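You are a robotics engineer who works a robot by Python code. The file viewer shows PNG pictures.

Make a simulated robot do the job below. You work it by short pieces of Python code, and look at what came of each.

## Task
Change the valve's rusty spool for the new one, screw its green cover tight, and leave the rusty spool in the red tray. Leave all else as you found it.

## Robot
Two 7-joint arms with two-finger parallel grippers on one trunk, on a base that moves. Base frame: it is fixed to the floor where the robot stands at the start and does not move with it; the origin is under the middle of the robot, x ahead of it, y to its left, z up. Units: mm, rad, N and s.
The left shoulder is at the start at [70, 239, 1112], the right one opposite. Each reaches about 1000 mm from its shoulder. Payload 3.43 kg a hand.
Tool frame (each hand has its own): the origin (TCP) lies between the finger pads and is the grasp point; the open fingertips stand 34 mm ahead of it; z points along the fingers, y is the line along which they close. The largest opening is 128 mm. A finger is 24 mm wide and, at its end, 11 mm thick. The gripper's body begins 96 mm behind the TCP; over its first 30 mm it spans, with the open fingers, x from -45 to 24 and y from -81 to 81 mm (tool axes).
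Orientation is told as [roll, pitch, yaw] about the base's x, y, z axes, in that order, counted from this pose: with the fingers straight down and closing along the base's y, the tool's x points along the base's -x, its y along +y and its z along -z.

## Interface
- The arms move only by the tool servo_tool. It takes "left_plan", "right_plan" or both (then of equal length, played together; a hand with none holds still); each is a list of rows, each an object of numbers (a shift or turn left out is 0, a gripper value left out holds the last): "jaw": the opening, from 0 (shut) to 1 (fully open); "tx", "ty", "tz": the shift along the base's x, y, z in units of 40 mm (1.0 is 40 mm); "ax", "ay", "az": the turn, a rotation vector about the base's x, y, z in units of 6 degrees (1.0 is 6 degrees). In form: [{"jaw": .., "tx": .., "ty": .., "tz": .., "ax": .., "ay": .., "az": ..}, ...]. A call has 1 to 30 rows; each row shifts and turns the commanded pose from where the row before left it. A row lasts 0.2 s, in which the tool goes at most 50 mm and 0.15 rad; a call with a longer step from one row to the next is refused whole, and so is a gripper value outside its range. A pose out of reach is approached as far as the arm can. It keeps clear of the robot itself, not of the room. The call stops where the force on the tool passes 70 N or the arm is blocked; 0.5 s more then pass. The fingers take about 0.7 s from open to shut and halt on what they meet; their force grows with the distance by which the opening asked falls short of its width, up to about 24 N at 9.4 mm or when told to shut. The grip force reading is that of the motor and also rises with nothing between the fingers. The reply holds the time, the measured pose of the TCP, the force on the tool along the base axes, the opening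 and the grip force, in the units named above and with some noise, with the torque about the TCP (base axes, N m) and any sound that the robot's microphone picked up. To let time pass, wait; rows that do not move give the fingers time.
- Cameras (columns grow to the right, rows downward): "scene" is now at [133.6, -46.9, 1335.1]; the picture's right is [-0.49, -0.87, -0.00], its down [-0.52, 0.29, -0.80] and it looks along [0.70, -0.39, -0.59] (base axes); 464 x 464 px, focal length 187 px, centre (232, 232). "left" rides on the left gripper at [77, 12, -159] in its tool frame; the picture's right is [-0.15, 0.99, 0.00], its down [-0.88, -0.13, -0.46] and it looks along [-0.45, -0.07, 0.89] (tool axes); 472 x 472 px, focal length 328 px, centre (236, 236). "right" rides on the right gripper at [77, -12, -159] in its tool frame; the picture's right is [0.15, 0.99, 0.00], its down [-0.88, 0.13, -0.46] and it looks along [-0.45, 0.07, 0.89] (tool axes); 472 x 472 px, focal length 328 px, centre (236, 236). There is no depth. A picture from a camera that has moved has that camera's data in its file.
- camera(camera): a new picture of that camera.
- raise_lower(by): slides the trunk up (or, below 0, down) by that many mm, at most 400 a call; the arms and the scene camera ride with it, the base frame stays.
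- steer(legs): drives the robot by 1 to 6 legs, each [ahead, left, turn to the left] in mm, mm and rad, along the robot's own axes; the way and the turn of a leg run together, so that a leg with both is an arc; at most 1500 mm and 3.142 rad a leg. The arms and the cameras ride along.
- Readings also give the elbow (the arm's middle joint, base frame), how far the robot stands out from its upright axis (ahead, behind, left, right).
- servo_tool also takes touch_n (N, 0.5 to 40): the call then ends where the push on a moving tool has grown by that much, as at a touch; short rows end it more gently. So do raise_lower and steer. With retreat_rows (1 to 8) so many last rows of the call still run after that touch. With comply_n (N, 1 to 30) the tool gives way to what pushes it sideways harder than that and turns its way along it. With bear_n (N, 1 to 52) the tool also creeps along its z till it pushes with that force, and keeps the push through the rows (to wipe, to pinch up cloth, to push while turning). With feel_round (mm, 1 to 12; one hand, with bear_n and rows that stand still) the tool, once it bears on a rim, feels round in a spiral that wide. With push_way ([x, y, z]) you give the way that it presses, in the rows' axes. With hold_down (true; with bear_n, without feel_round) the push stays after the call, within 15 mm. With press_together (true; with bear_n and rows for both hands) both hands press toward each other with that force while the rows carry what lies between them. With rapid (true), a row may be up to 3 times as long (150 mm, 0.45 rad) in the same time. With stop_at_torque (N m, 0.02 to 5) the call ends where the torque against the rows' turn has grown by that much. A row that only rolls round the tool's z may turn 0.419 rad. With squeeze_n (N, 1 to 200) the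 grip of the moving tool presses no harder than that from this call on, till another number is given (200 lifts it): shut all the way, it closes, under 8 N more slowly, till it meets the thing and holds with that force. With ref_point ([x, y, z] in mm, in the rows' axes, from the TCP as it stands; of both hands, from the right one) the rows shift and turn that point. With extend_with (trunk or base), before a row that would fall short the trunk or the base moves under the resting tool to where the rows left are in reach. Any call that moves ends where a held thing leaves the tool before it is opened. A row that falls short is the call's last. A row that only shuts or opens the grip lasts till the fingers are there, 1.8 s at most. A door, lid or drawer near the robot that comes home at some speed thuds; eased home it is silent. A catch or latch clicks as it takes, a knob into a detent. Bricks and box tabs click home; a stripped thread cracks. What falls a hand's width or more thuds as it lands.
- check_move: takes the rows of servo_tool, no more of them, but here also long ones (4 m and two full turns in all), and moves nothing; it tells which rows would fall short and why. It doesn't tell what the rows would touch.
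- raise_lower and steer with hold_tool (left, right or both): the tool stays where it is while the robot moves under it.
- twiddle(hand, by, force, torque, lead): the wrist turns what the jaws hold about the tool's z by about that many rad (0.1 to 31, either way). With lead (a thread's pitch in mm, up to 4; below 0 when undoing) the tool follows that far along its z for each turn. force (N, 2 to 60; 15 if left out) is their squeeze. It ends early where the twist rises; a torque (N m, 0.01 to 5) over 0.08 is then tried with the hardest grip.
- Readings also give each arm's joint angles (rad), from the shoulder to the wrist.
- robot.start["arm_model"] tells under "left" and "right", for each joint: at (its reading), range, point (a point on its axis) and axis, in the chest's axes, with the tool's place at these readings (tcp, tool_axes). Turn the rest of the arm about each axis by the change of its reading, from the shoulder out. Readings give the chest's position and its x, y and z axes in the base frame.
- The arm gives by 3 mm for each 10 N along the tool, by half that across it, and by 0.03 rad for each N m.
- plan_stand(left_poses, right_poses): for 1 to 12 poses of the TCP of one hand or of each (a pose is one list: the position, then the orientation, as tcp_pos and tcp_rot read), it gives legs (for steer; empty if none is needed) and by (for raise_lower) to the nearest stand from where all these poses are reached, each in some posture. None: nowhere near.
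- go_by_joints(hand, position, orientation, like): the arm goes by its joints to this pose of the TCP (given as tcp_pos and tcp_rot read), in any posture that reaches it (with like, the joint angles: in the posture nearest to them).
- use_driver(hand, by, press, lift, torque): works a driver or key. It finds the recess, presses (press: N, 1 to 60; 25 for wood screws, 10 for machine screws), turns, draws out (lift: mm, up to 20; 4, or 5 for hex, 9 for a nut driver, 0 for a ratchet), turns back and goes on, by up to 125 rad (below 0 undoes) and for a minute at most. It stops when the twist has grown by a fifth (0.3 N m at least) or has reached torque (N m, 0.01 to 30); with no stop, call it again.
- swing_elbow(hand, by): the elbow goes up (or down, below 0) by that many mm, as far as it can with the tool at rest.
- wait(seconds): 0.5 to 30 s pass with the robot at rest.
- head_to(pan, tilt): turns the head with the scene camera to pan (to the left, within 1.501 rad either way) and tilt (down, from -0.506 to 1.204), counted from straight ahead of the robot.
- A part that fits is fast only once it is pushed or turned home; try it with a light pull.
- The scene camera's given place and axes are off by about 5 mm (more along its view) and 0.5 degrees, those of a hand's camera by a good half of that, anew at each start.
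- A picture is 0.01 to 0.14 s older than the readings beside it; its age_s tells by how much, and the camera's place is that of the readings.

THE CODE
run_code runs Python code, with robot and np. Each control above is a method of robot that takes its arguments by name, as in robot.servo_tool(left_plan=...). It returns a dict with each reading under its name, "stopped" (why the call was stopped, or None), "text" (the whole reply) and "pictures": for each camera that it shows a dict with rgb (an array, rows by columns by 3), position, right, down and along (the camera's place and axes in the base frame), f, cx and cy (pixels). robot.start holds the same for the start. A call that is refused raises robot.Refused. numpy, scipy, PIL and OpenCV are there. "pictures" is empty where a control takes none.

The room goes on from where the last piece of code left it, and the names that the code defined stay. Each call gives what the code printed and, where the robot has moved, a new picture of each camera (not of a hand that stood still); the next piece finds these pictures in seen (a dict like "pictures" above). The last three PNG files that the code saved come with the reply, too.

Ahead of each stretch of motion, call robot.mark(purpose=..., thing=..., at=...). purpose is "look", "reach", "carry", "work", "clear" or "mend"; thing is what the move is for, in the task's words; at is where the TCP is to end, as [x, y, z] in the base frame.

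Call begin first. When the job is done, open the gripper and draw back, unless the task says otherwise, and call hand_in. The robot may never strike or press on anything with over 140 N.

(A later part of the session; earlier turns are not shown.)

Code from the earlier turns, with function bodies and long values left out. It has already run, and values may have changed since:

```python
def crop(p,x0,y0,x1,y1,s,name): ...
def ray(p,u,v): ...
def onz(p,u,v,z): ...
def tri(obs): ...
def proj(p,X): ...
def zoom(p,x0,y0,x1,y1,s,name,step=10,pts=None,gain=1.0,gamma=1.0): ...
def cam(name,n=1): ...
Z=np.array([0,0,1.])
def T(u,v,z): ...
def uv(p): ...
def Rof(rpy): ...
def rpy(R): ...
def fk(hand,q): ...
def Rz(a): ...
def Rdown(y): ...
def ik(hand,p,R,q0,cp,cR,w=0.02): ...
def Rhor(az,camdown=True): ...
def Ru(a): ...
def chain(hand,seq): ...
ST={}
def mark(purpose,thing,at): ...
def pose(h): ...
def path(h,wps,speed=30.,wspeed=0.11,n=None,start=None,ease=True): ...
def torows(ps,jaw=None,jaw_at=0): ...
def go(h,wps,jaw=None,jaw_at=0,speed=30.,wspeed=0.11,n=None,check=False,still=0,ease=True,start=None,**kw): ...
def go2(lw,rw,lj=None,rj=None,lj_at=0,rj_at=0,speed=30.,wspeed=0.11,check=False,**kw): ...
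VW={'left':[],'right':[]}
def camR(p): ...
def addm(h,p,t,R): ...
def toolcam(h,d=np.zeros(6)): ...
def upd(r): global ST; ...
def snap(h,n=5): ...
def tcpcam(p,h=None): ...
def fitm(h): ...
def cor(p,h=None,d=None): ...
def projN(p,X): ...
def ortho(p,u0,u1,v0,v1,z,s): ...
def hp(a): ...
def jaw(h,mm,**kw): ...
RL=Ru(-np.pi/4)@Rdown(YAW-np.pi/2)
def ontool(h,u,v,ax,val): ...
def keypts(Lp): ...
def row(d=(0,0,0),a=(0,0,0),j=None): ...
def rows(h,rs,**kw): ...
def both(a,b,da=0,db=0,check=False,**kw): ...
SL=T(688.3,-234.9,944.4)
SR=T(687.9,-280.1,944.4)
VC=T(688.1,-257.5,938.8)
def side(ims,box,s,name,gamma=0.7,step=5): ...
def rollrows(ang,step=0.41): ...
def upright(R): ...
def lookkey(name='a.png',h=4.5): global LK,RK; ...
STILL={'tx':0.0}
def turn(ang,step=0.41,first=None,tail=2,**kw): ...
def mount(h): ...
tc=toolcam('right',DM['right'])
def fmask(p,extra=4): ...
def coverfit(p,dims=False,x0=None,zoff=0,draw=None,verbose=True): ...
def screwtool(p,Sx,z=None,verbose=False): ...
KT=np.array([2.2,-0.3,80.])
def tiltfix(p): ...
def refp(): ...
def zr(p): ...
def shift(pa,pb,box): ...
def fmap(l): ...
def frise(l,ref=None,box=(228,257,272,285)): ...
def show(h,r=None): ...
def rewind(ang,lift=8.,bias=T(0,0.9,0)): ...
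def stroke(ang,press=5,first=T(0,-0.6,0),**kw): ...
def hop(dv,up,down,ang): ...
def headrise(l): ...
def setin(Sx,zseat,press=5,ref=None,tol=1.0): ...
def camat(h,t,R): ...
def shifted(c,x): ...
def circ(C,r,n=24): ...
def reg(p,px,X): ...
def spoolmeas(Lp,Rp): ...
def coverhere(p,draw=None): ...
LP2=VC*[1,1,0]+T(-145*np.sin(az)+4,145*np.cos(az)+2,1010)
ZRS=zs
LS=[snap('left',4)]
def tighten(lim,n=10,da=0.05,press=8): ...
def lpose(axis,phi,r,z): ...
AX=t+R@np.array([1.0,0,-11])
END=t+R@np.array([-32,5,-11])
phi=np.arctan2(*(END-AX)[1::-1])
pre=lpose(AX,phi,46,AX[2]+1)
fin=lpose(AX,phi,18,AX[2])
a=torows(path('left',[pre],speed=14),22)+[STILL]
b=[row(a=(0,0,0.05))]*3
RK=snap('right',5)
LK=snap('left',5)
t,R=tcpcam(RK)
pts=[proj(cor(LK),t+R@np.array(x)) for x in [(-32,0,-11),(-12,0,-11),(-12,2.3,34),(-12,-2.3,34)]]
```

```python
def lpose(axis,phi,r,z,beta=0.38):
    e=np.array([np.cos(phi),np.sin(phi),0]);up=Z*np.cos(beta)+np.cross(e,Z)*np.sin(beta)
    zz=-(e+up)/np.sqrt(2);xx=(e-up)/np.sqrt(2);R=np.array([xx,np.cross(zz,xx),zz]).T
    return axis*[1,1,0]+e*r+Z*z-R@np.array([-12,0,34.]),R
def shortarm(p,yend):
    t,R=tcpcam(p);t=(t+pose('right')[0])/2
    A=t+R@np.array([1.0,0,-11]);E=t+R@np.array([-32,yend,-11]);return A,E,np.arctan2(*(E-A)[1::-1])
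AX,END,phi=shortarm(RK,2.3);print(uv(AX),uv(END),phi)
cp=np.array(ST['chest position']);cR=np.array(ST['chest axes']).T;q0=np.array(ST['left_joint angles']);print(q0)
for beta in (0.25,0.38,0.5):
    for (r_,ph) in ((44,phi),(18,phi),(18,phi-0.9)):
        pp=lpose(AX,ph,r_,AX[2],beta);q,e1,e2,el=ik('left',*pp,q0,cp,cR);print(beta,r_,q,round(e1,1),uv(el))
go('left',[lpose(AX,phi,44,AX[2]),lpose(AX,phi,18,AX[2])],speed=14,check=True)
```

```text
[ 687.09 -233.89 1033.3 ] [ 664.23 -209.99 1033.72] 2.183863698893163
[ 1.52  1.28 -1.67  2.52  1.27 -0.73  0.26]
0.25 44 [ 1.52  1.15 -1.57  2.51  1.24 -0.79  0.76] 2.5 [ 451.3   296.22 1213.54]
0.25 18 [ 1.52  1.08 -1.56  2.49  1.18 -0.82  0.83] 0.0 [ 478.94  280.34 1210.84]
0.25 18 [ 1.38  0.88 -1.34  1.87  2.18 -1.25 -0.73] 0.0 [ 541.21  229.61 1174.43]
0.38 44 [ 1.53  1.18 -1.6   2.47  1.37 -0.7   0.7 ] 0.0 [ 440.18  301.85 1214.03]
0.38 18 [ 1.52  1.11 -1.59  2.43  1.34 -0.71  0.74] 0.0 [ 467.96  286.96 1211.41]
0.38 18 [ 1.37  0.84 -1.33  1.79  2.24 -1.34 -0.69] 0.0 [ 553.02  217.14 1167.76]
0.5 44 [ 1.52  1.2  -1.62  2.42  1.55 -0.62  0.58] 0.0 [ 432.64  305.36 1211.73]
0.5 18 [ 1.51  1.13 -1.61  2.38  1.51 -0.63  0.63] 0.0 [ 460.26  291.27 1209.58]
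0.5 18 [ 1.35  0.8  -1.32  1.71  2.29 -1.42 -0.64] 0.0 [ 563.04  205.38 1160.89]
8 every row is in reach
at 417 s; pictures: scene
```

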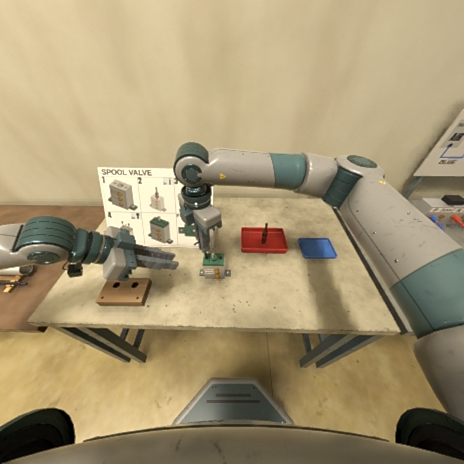

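```python
pre=lpose(AX,phi,43,AX[2])
a=torows(path('left',[pre],speed=14),20)+[STILL]
b=[row(T(0.6,0,0.6),a=(0,0,0.04)),row(a=(0,0,0.03))]
both(a,b)
def armview():
    global RK,LK
    RK=snap('right',5);LK=snap('left',5)
    t,R=tcpcam(RK);P3=[t+R@np.array(x) for x in [(-32,0,-11),(-12,0,-11),(-12,2.3,34),(-12,-2.3,34)]]
    pts=[proj(cor(LK),x) for x in P3];print(pts)
    tl_,Rl=tcpcam(LK);print('in left tool',[Rl.T@(x-tl_) for x in P3[:2]])
    zoom(LK,195,165,285,295,8,'a.png',gamma=0.7,pts=pts)
    zoom(RK,190,200,280,320,7,'b.png',gamma=0.6)
armview()
```

```text
left uvz [ 638.01 -176.94 1046.3 ] rpy [-0.509, -0.715, -0.609] F [ 0.64 -0.21 -0.1 ] M [ 0.01 -0.04  0.01] gap 19.4 grip 0.0
right uvz [ 686.14 -233.79 1021.6 ] rpy [-0.013, -0.012, 2.185] F [2.24 1.25 6.4 ] M [ 0.08 -0.01  0.09] gap 4.4 grip 24.0 | t: 419.2
[array([245.16, 228.57]), array([247.55, 237.18]), array([260.39, 181.64]), array([266.26, 182.87])]
in left tool [array([-20.06,   1.57,  39.77]), array([-34.13,   1.73,  53.98])]
at 419 s; pictures: scene, right, left, a.png, b.png
```

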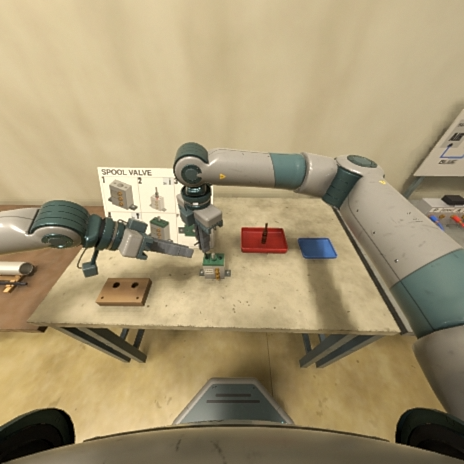

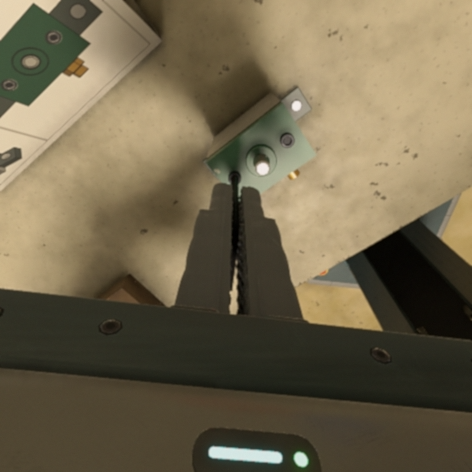

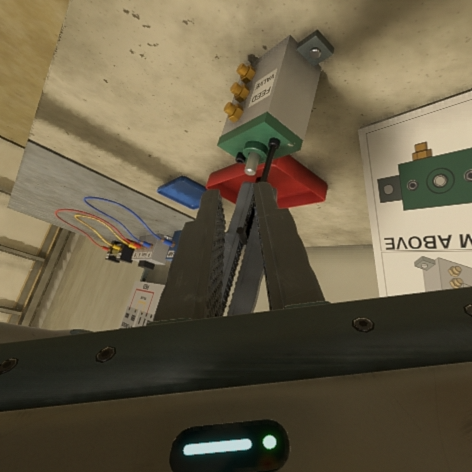

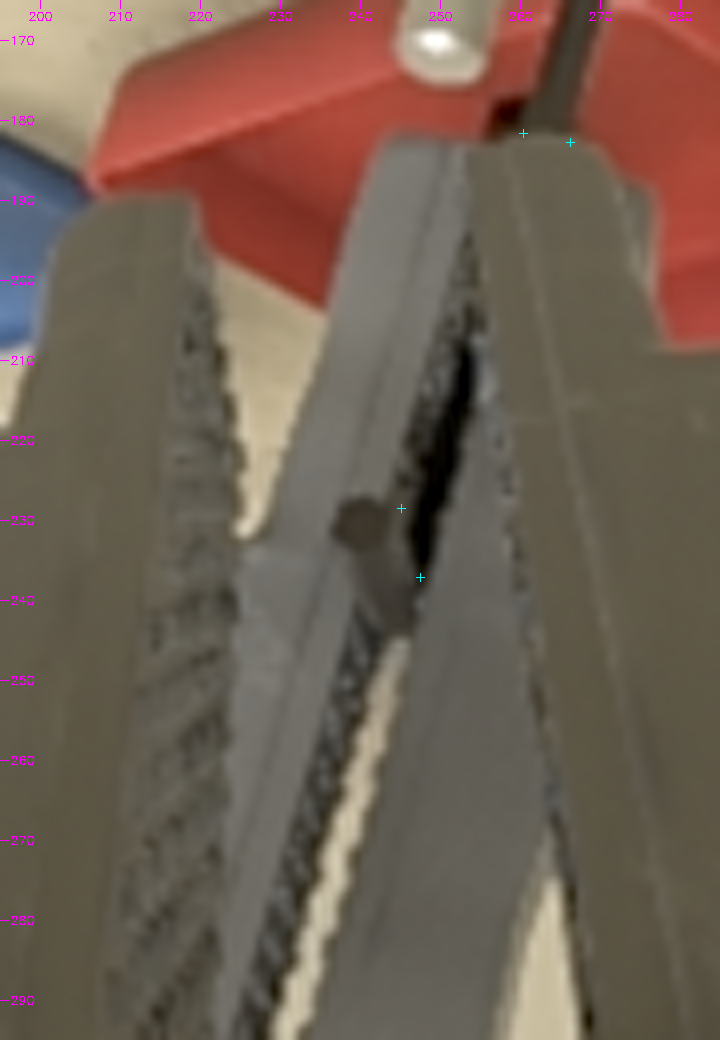

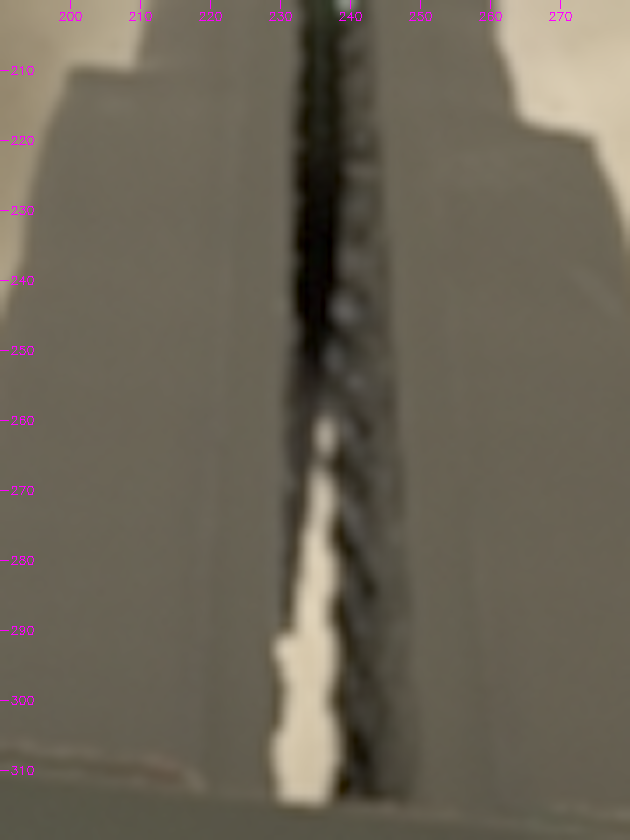

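```python
R=pose('left')[1];fw=R@np.array([-.707,0,.707]);upv=R@np.array([-.707,0,-.707])
d=R@np.array([0,-1.5,0])+upv*1.3
rs=[row(fw*4+d),row(fw*6),row(fw*6),row(fw*4),row(fw*3,j=16),STILL]
tx=robot.check_move(left_plan=rs)['text'];print(tx)
if tx.startswith('every'):
    rows('left',rs,touch_n=3);show('right');armview()
```

```text
every row is in reach
left uvz [ 654.41 -192.47 1046.2 ] rpy [-0.512, -0.714, -0.609] F [ 0.39 -0.55  0.2 ] M [0.04 0.01 0.  ] gap 16.4 grip 0.1 | t: 420.7
right uvz [ 686.14 -233.79 1021.6 ] rpy [-0.013, -0.012, 2.185] F [2.24 0.54 5.8 ] M [ 0.07 -0.01  0.1 ] gap 4.4 grip 24.3
[array([243.04, 216.74]), array([245.86, 227.27]), array([260.27, 167.11]), array([266.68, 168.42])]
in left tool [array([-4.24,  2.08, 23.81]), array([-18.33,   2.24,  38.  ])]
at 421 s; pictures: scene, left, a.png, b.png
```

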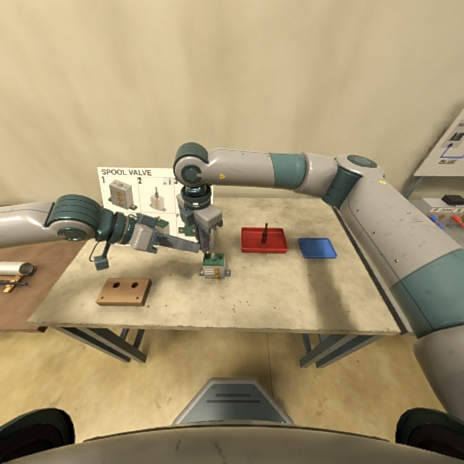

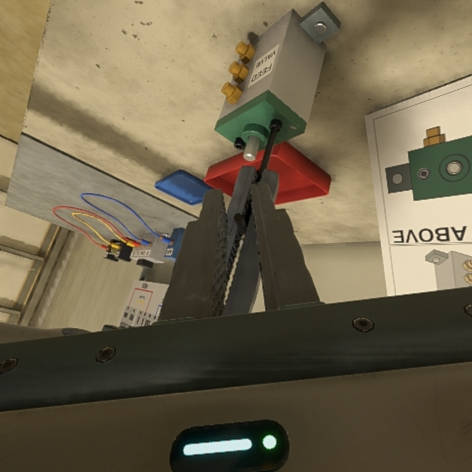

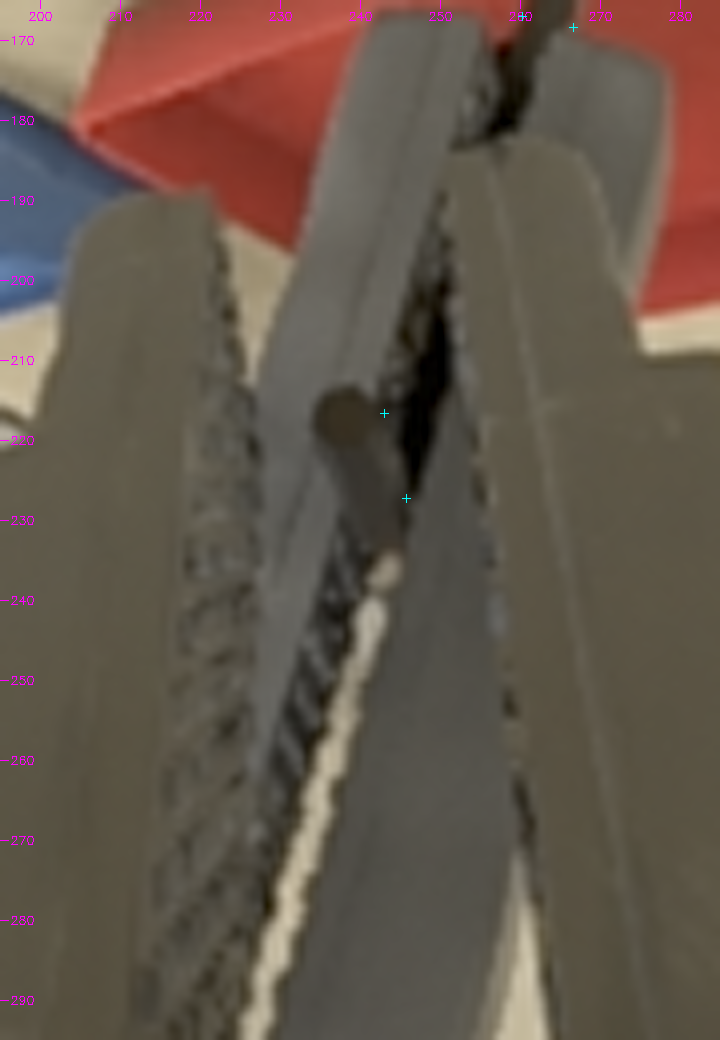

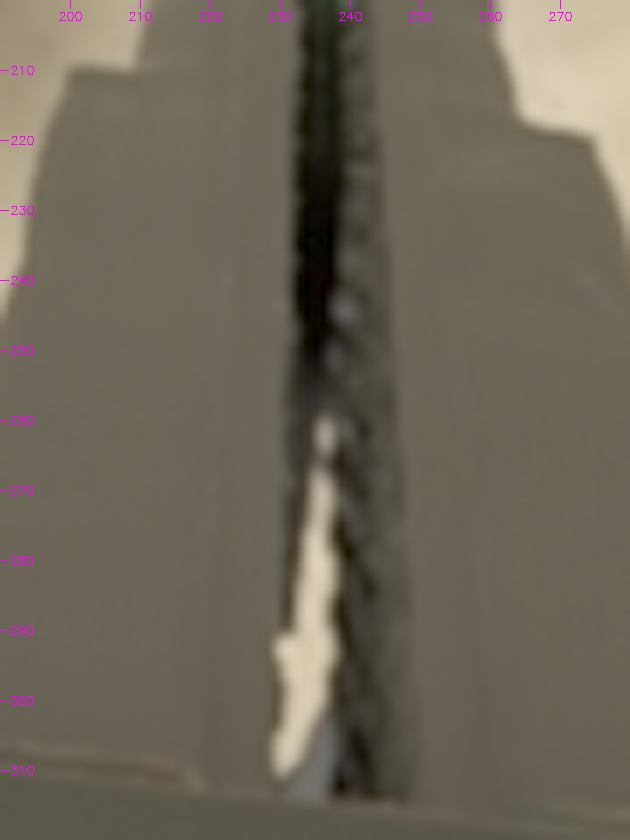

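```python
mark('work','cover screw',pose('left')[0])
rows('left',[row(pose('left')[1]@np.array([0,-0.6,0])),{'jaw':0.0}]);show('right')
RIN=20.
def laxis():
    p,R=pose('left');return p+R@(np.array([-12,0,34.])+RIN*np.array([-.707,0,.707]))
def total():
    pl,Rl=pose('left');pr,Rr_=pose('right')
    ml=ST['left_wrist_torque'][2]+np.cross((pl-laxis())/1000,ST['left_force'])[2]
    mr=ST['right_wrist_torque'][2]
    S_=np.array(ST['left_force'])+ST['right_force']
    print(f'   TORQUE left {ml:.2f} right {mr:.2f} sum {ml+mr:.2f}  net force',uv(S_));return ml+mr
def turn2(da,n=3,still=3):
    pl,Rl=pose('left');pr,Rr_=pose('right');al=laxis();ar=pr+Rr_@np.array([1.0,0,-11])
    mk=lambda p,R,c:torows([(c+Rz(-da*i/n)@(p-c),Rz(-da*i/n)@R) for i in range(n+1)])+[STILL]*still
    a,b=mk(pl,Rl,al),mk(pr,Rr_,ar)
    tx=robot.check_move(left_plan=a,right_plan=b)['text']
    if not tx.startswith('every'): print(tx);return None
    both(a,b);return total()
total()
for i in range(2):
    m=turn2(0.15)
    if m is None or m>0.75 or ST['stopped']: break
armview()
```

```text
left uvz [ 654.19 -193.01 1046.7 ] rpy [-0.513, -0.713, -0.608] F [-1.15  0.23 -0.5 ] M [0.11 0.09 0.09] gap 4.4 grip 23.9 | t: 421.3
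right uvz [ 686.34 -233.76 1021.6 ] rpy [-0.009, -0.014, 2.183] F [3.21 1.5  5.1 ] M [0.03 0.11 0.09] gap 4.4 grip 23.6
   TORQUE left 0.13 right 0.09 sum 0.22  net force [2.06 1.73 4.6 ]
left uvz [ 660.49 -188.51 1046.8 ] rpy [-0.504, -0.71, -0.751] F [-0.66  1.72  0.6 ] M [0.19 0.07 0.18] gap 4.5 grip 24.1
right uvz [ 687.76 -233.14 1021.5 ] rpy [-0.008, -0.016, 2.045] F [ 1.13 -1.45  7.5 ] M [0.06 0.03 0.25] gap 4.9 grip 23.9 | t: 422.6
   TORQUE left 0.17 right 0.25 sum 0.42  net force [0.46 0.27 8.1 ]
left uvz [ 665.86 -185.27 1047.6 ] rpy [-0.507, -0.713, -0.903] F [ 0.68 -0.5  -1.2 ] M [0.25 0.09 0.21] gap 5.1 grip 24.2
right uvz [ 687.9  -232.71 1021.5 ] rpy [-0.007, -0.017, 1.898] F [ 1.25 -0.92  7.4 ] M [-0.04 -0.13  0.3 ] gap 5.2 grip 24.1 | t: 423.9
   TORQUE left 0.19 right 0.30 sum 0.49  net force [ 1.93 -1.43  6.2 ]
[array([242.29, 217.28]), array([245.16, 227.69]), array([259.19, 167.3 ]), array([265.61, 168.58])]
in left tool [array([-4.37,  1.6 , 23.46]), array([-18.41,   1.75,  37.7 ])]
at 424 s; pictures: scene, right, left, a.png, b.png
```

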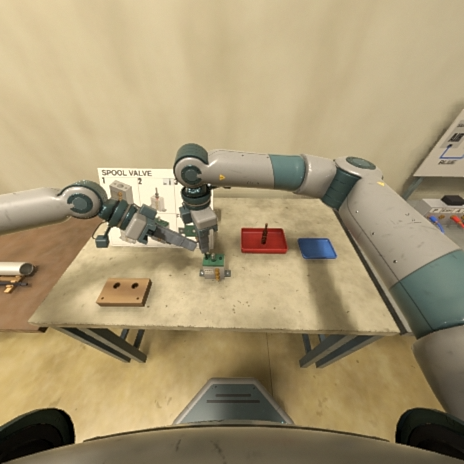

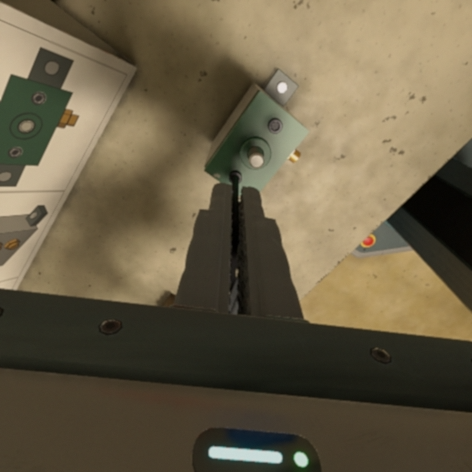

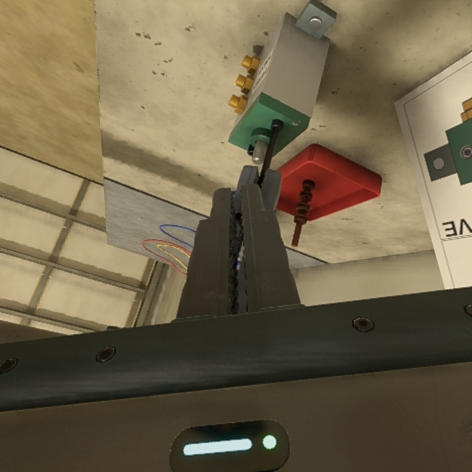

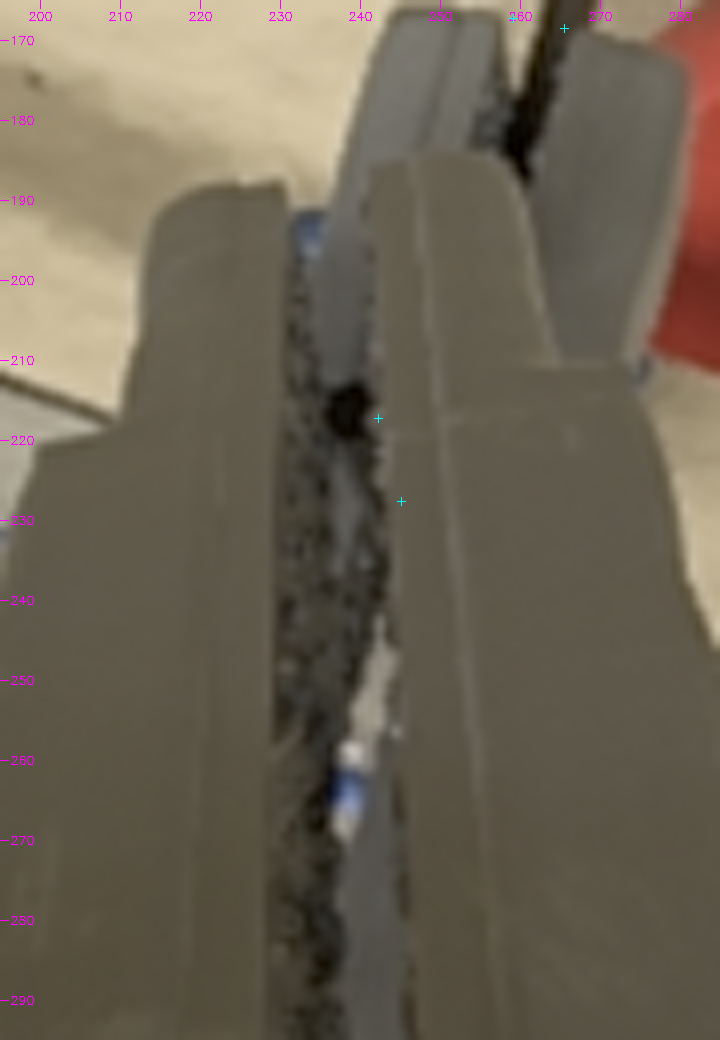

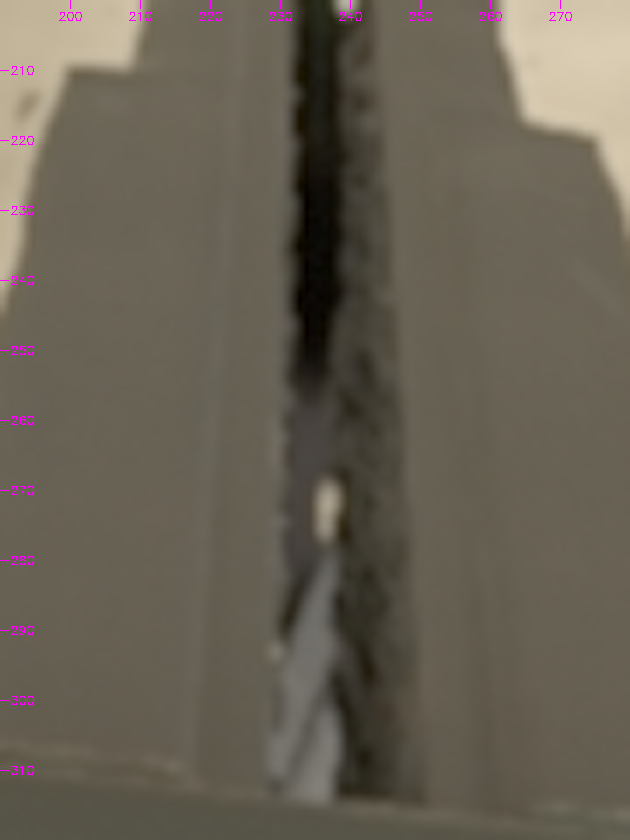

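```python
def turn2(da,lead=0.,n=3,still=3):
    pl,Rl=pose('left');pr,Rr_=pose('right');al=laxis();ar=pr+Rr_@np.array([1.0,0,-11])
    e=-(Rl@np.array([-.707,0,.707]));tg=np.cross(e,Z);tg/=np.linalg.norm(tg)
    mk=lambda p,R,c,d:torows([(c+Rz(-da*i/n)@(p-c+d*i/n),Rz(-da*i/n)@R) for i in range(n+1)])+[STILL]*still
    a,b=mk(pl,Rl,al,tg*lead),mk(pr,Rr_,ar,-tg*lead*0.7)
    tx=robot.check_move(left_plan=a,right_plan=b)['text']
    if not tx.startswith('every'): print(tx);return None
    both(a,b);return total()
last=0.49
for i in range(3):
    m=turn2(0.18,lead=0.7)
    print(ST['right_joint angles'])
    if m is None or m>0.8 or m<last-0.08 or ST['stopped'] or max(ST['left_finger_gap'],ST['right_finger_gap'])>6.6: break
    last=m
armview()
```

```text
left uvz [ 676.71 -182.12 1047.7 ] rpy [-0.509, -0.709, -1.084] F [-4.68  2.83  0.2 ] M [0.13 0.04 0.09] gap 5.1 grip 23.9
right uvz [ 687.88 -233.93 1022.5 ] rpy [-0.011, -0.016, 1.714] F [ 2.29 -1.78  7.4 ] M [0.31 0.09 0.31] gap 5.2 grip 24.1 | t: 425.7
   TORQUE left 0.31 right 0.31 sum 0.62  net force [-2.38  1.06  7.6 ]
[1.534, 0.106, -1.438, 1.78, -1.588, 1.686, 2.96]
left uvz [ 684.44 -180.34 1048.2 ] rpy [-0.513, -0.71, -1.264] F [-5.68  1.47  0.1 ] M [0.23 0.08 0.05] gap 5.1 grip 23.7
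right uvz [ 687.89 -233.32 1021.4 ] rpy [-0.011, -0.021, 1.535] F [2.7  0.21 6.8 ] M [ 0.02 -0.1   0.34] gap 5.8 grip 24.3 | t: 428.8
   TORQUE left 0.35 right 0.34 sum 0.69  net force [-2.98  1.67  6.9 ]
[2.26, -0.122, -2.297, 1.787, -0.829, 0.782, 2.798]
left uvz [ 693.81 -182.16 1048.  ] rpy [-0.522, -0.712, -1.443] F [-9.04  3.59  0.  ] M [ 0.24  0.14 -0.02] gap 5.9 grip 23.9
right uvz [ 688.09 -233.29 1021.4 ] rpy [-0.008, -0.015, 1.353] F [ 3.07 -1.56  4.4 ] M [ 0.2  -0.11  0.35] gap 6.6 grip 24.3 | t: 430.0
   TORQUE left 0.48 right 0.35 sum 0.83  net force [-5.97  2.03  4.4 ]
[2.285, -0.148, -2.328, 1.782, -0.771, 0.759, 2.936]
[array([250.24, 217.89]), array([252.78, 228.36]), array([267.21, 167.84]), array([273.67, 169.16])]
in left tool [array([-5.07,  6.3 , 22.55]), array([-19.17,   6.68,  36.72])]
at 430 s; pictures: scene, right, left, a.png, b.png
```

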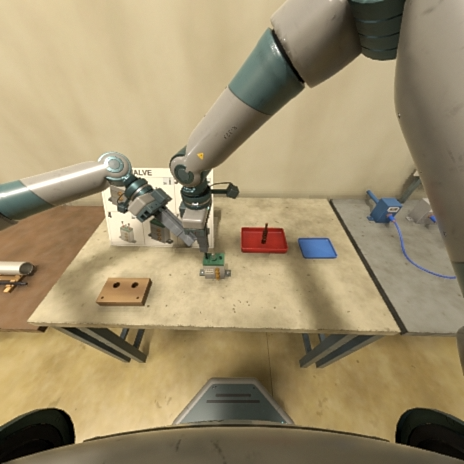

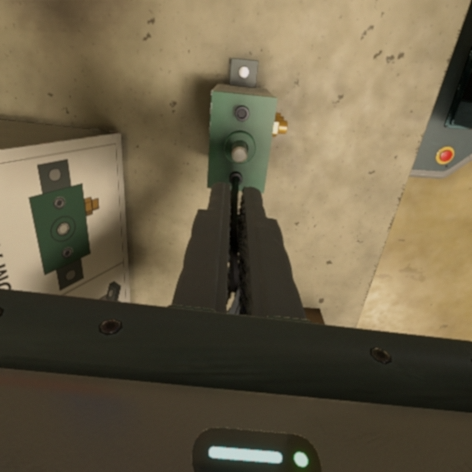

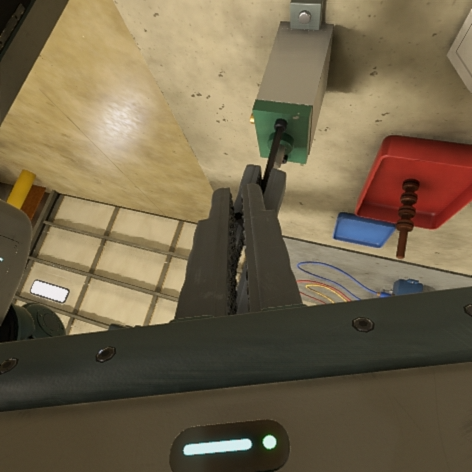

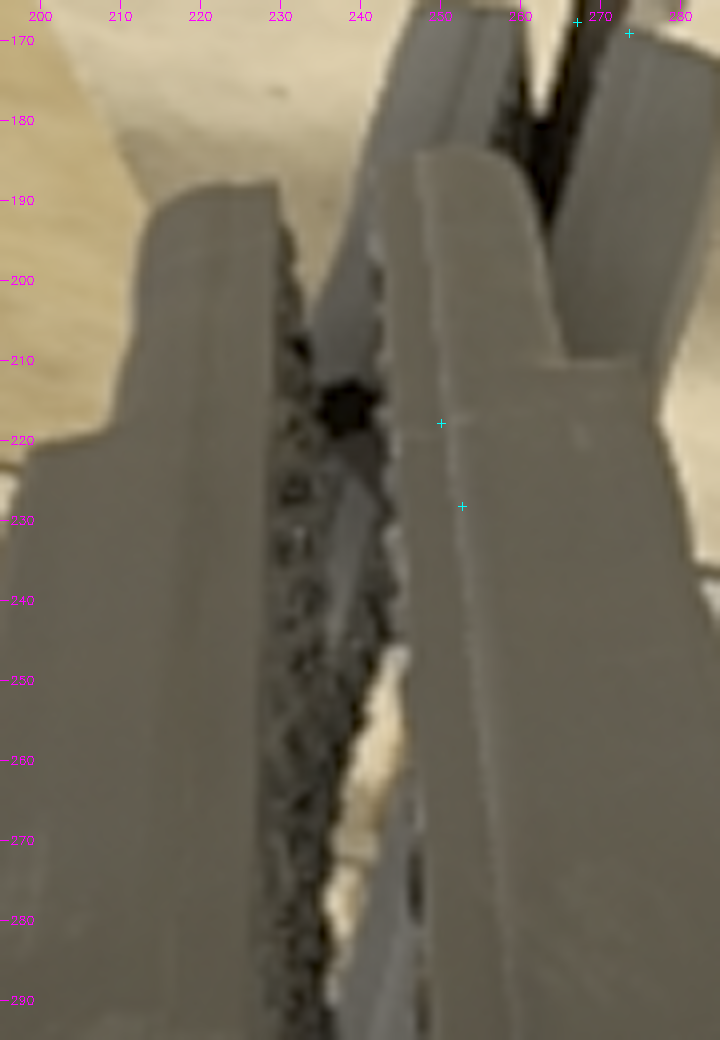

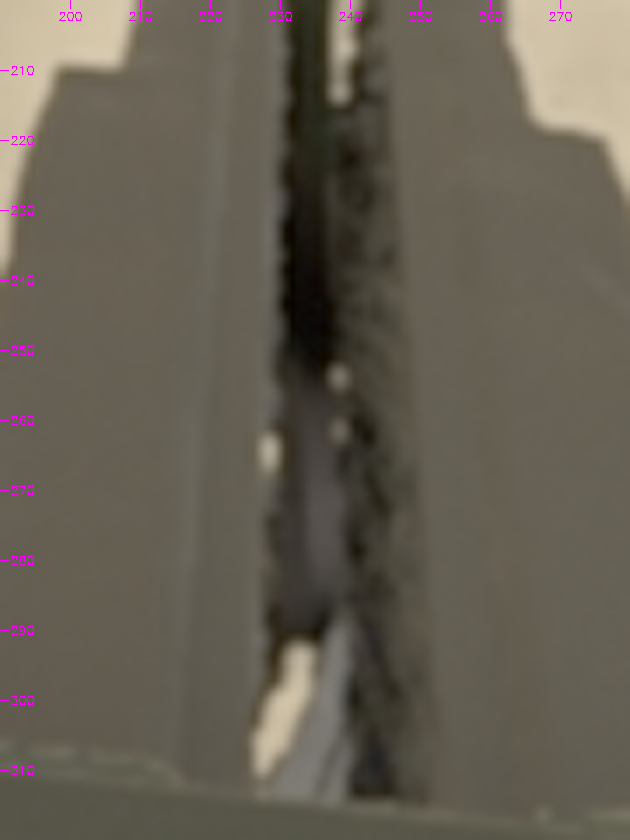

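```python
turn2(-0.17,lead=-2.0,still=1)
mark('clear','hex key',LP2)
jaw('left',22);show('right')
p,R=pose('left');fw=R@np.array([-.707,0,.707])
LP3=VC*[1,1,0]+T(-58,140,1025);RL3=Rz(np.radians(24))@RL
wp=[(p-fw*28,R),(LP3,RL3)]
rs=torows(path('left',wp,speed=16),64,4)
tx=robot.check_move(left_plan=rs)['text'];print(tx)
if tx.startswith('every'): rows('left',rs);show('right')
RK=snap('right',5);LK=snap('left',5);print(screwtool(RK,SL,80.,verbose=True),zr(RK))
m=proj(cor(LK),VC).astype(int);zoom(LK,m[0]-45,m[1]-35,m[0]+45,m[1]+55,11,'a.png',gamma=0.7)
```

```text
left uvz [ 686.69 -180.51 1047.5 ] rpy [-0.507, -0.72, -1.271] F [ 2.42 -0.65 -0.5 ] M [ 0.13 -0.    0.22] gap 4.8 grip 23.8
right uvz [ 687.54 -233.68 1021.3 ] rpy [-0.008, -0.007, 1.517] F [-2.14  0.08  4.4 ] M [-0.01 -0.    0.07] gap 4.7 grip 24.0 | t: 431.2
   TORQUE left 0.09 right 0.07 sum 0.16  net force [ 0.29 -0.56  3.9 ]
left uvz [ 684.72 -180.91 1047.7 ] rpy [-0.507, -0.72, -1.279] F [ 0.46 -0.34  0.2 ] M [-0.02 -0.   -0.03] gap 22.0 grip 0.1 | t: 431.8
right uvz [ 687.75 -233.75 1021.3 ] rpy [-0.005, -0.011, 1.518] F [-1.16 -0.38  5.5 ] M [-0.02  0.05  0.12] gap 4.5 grip 23.5
every row is in reach
left uvz [ 629.38 -119.19 1024.6 ] rpy [-0.001, -0.781, -1.297] F [-0.66 -0.3  -0.5 ] M [-0.01 -0.03  0.02] gap 64.1 grip 0.1 | t: 434.2
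right uvz [ 687.74 -233.65 1021.3 ] rpy [-0.005, -0.011, 1.518] F [-0.44  0.24  6.6 ] M [-0.    0.02  0.17] gap 4.5 grip 24.4
cover off [-2.05  1.49  0.03] n 148 rms 0.5
[ 1.78  1.11 79.98] 1021.1022713208124
at 434 s; pictures: scene, right, left, a.png
```

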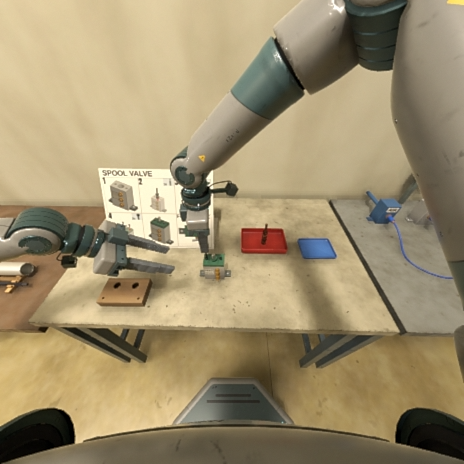

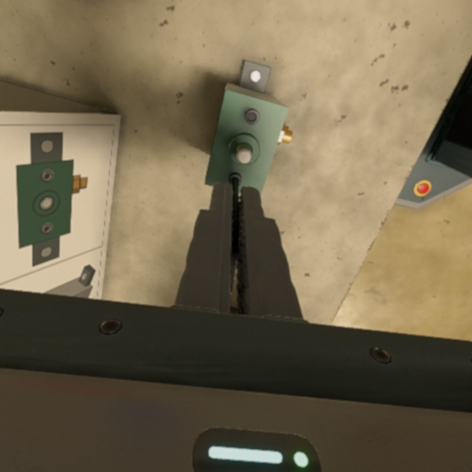

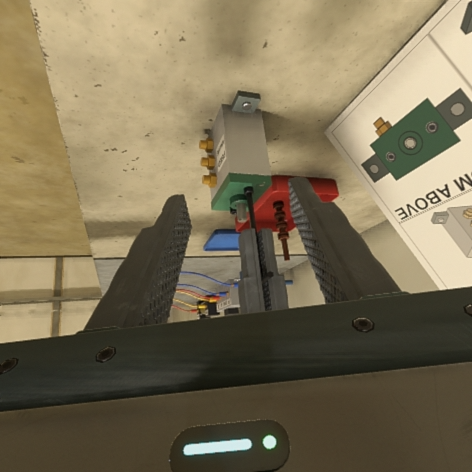

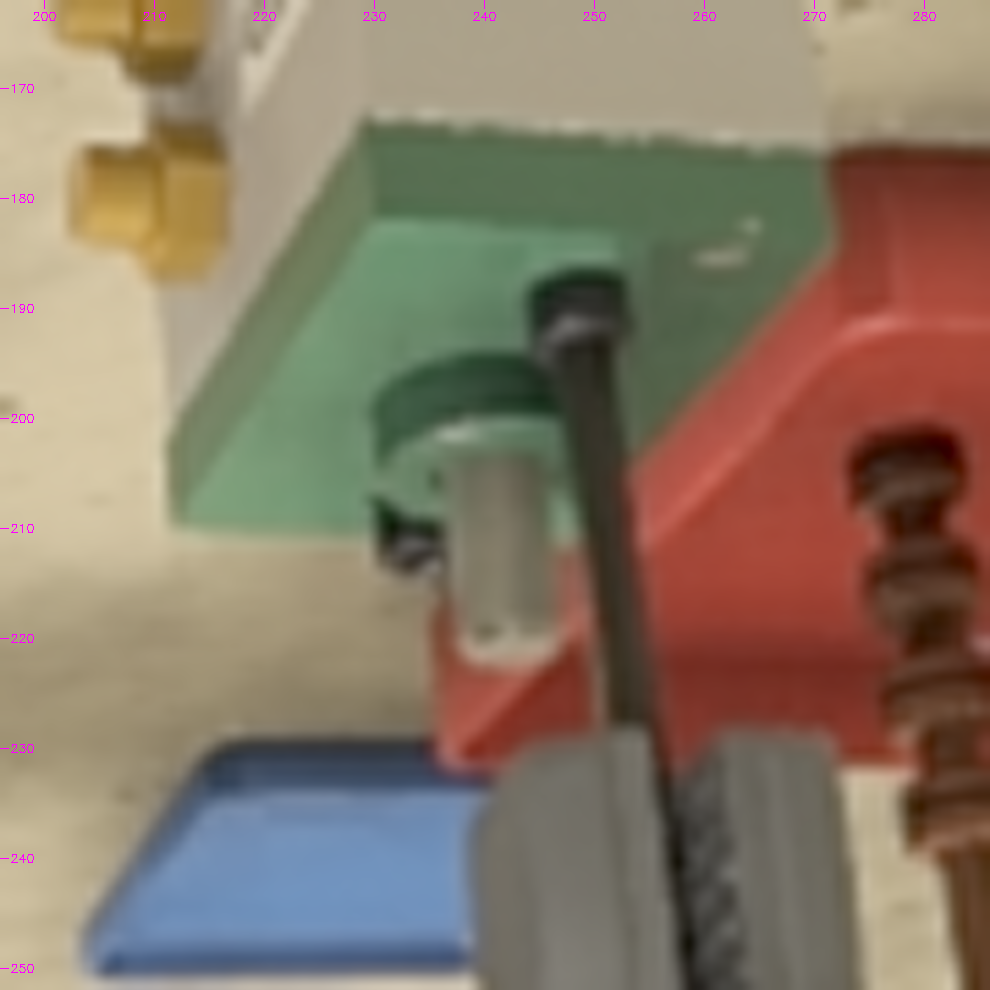

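```python
mark('work','cover screw',SR+Z*80)
rs=[row(a=(0,0,0.07))]+hop(-46,32,21.5,5.5)
tx=robot.check_move(right_plan=rs)['text'];print(len(rs),tx)
rows('right',rs,ref_point=refp())
RK=snap('right',8);LK=snap('left',8)
print(screwtool(RK,SR,80.,verbose=True),zr(RK),rpy(tcpcam(RK)[1])*1000,ST['right_joint angles'])
zoom(RK,210,150,262,205,15,'a.png',gamma=0.6,step=5,pts=[proj(tc,KT),proj(tc,KT+[0,0,zr(RK)-1027.5])])
zoom(LK,215,185,265,240,16,'b.png',gamma=0.7,step=5)
```

```text
25 every row is in reach
right uvz [ 690.71 -279.42 1029.8 ] rpy [-0.009, -0.008, 0.8] F [-0.59 -0.8  -0.4 ] M [-0.   -0.04  0.01] gap 4.5 grip 23.9 | t: 439.9
cover off [-1.66  1.26 -0.28] n 85 rms 0.19
[ 1.92  3.09 79.96] 1029.5431925334597 [ -9.61  -8.93 797.41] [1.778, 0.204, -1.714, 1.873, -1.421, 1.415, -2.435]
at 440 s; pictures: scene, right, a.png, b.png
```

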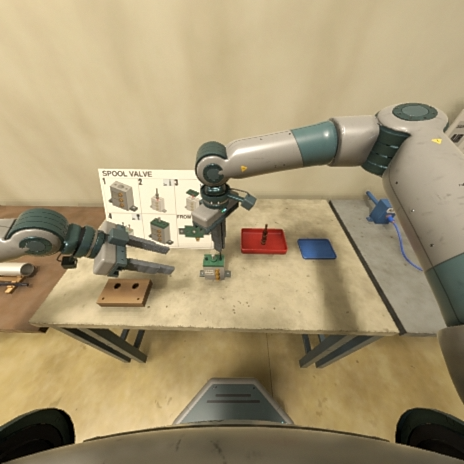

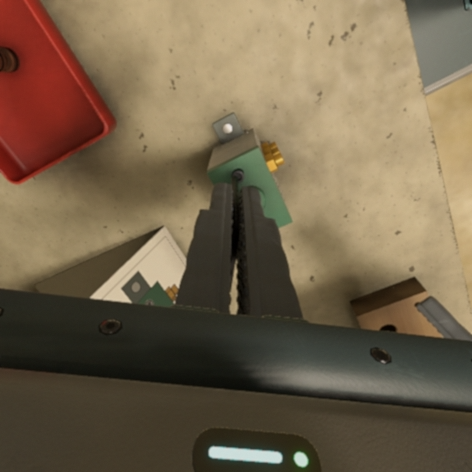

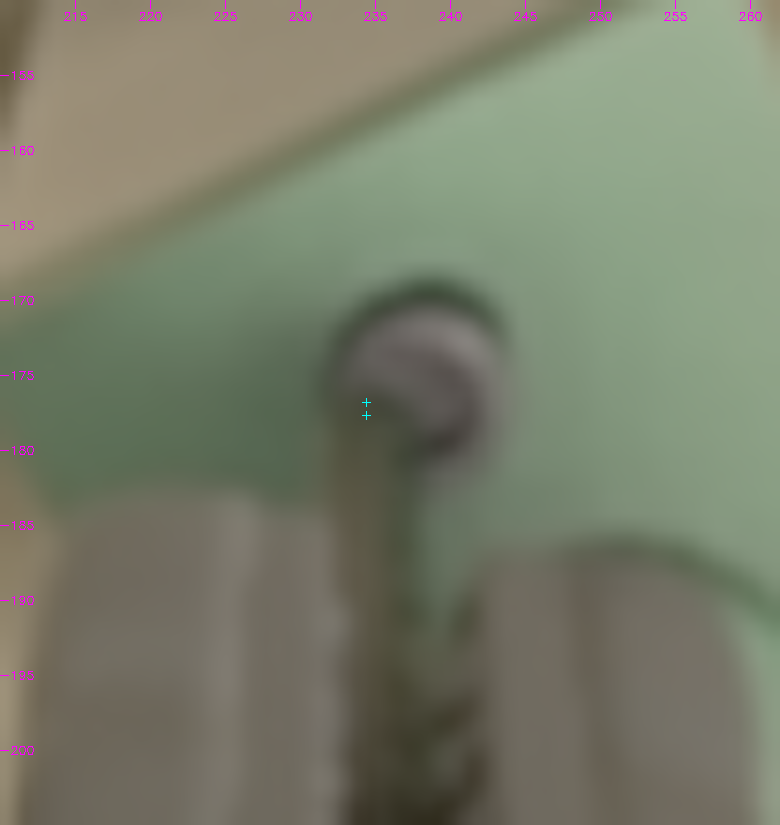

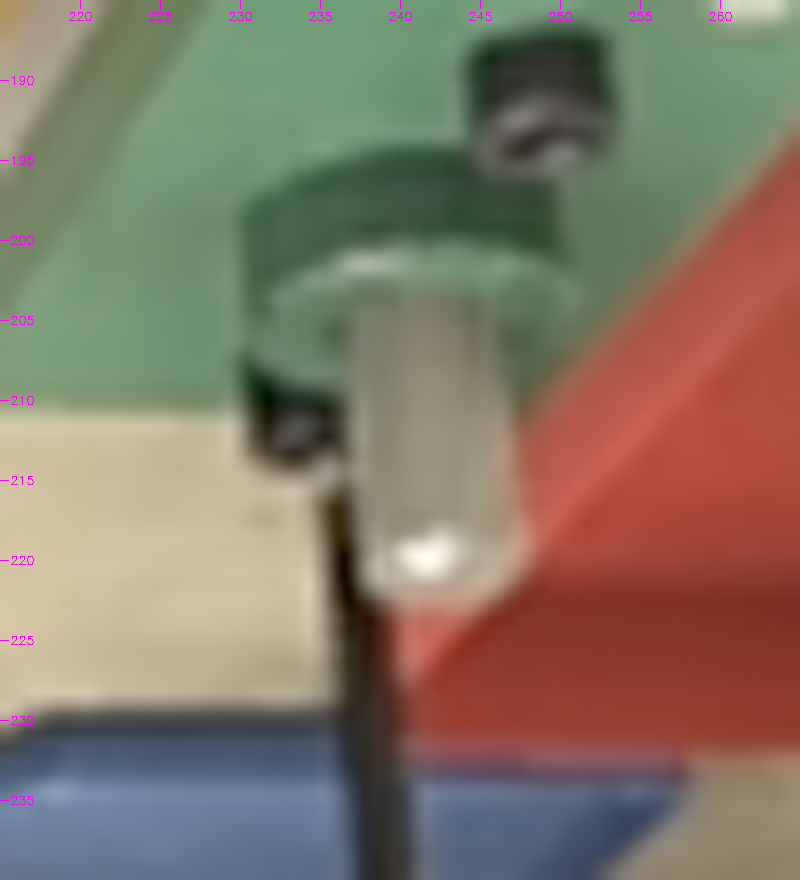

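```python
KT=np.array([1.3,-0.3,80.]);KTILT=np.array([-0.006,-0.008]);REFR=np.array([0.95,0.6,80])
z=setin(SR,ZRS,ref=REFR)
LS=[snap('left',4)]
if z<ZRS+1.8:
    turn(-5.26,bear_n=5,stop_at_torque=0.15)
    RK=snap('right',3);LK=snap('left',5);zs=zr(RK);print('END',zs,screwtool(RK,SR,80.));LS.append(LK)
side(LS,(222,185,258,225),14,'b.png',gamma=0.6)
```

```text
aim error [0.97 2.49] z 1029.5
right uvz [ 687.55 -278.58 1028.9 ] rpy [-0.009, -0.008, 0.8] F [-0.4  -0.06 -0.3 ] M [0.01 0.   0.01] gap 4.5 grip 24.2 | t: 440.5
  aim error [ 0.14 -0.64] z 1029.4
right uvz [ 687.82 -279.05 1023.5 ] rpy [-0.006, -0.01, 0.801] F [-2.01 -1.42  1.2 ] M [-0.11  0.01 -0.03] gap 4.5 grip 23.9 | t: 441.9
  set: z 1023.1 expected 1023.4 screw at [1.17 0.66]
right uvz [ 686.4  -279.67 1021.9 ] rpy [-0.007, -0.008, 1.823] F [-1.21  0.63  5.8 ] M [-0.02  0.07  0.02] gap 4.5 grip 23.7 | t: 446.4
END 1021.2199336671804 [ 1.21  0.54 79.99]
at 446 s; pictures: scene, right, b.png
```

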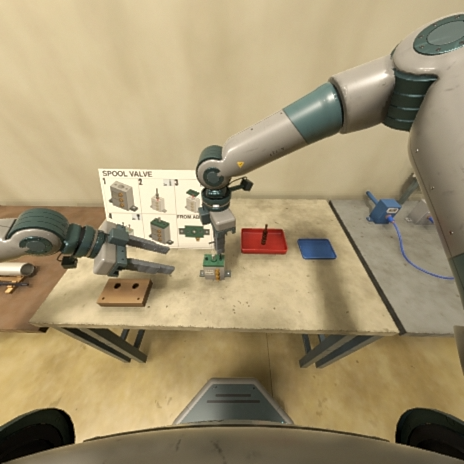

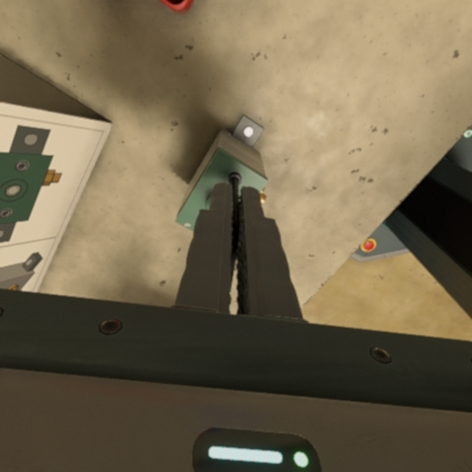

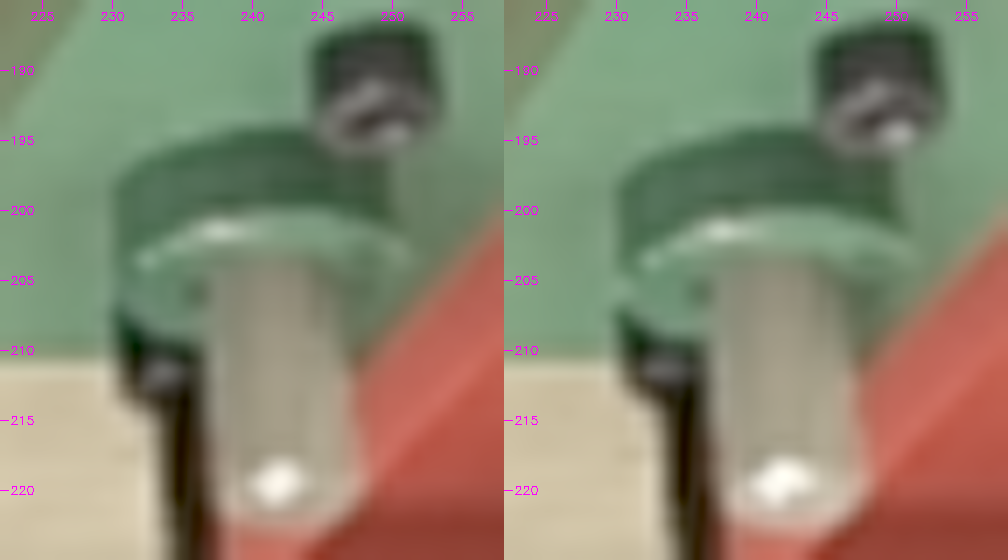

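```python
REFR=np.array([1.15,0.65,80]);zs=1022
rewind(5.26,bias=T(-0.4,0.2,0))
z=setin(SR,zs,ref=REFR)
if z<zs+1.8:
    turn(-5.26,step=0.2,tail=1,bear_n=6,stop_at_torque=0.13)
    RK=snap('right',3);LK=snap('left',5);zs=zr(RK);print('END',zs,screwtool(RK,SR,80.),ST['right_joint angles']);LS.append(LK)
side(LS,(222,185,258,225),11,'b.png',gamma=0.6)
```

```text
right uvz [ 687.55 -278.58 1026.2 ] rpy [-0.006, -0.01, 0.794] F [-1.63  0.06 -0.3 ] M [-0.    0.01 -0.01] gap 4.5 grip 24.0 | t: 450.4
  aim error [-0.6   0.04] z 1027.3
right uvz [ 688.58 -279.34 1020.4 ] rpy [-0.006, -0.01, 0.794] F [-0.49 -0.78  3.4 ] M [-0.06  0.01  0.02] gap 4.5 grip 24.4 | t: 451.7
  set: z 1020.9 expected 1022 screw at [1.25 0.64]
right uvz [ 687.67 -279.37 1020.6 ] rpy [-0.007, -0.011, 2.413] F [-0.84  0.18 -0.3 ] M [0.02 0.07 0.  ] gap 4.5 grip 24.0 | t: 457.5 | stopped in row 27 (right hand): the torque grew by the amount asked; the commanded pose is now the measured one
END 1020.614562325931 [ 0.96  0.17 79.99] [1.84, 0.195, -1.808, 1.873, -1.363, 1.311, 2.21]
at 457 s; pictures: scene, right, b.png
```

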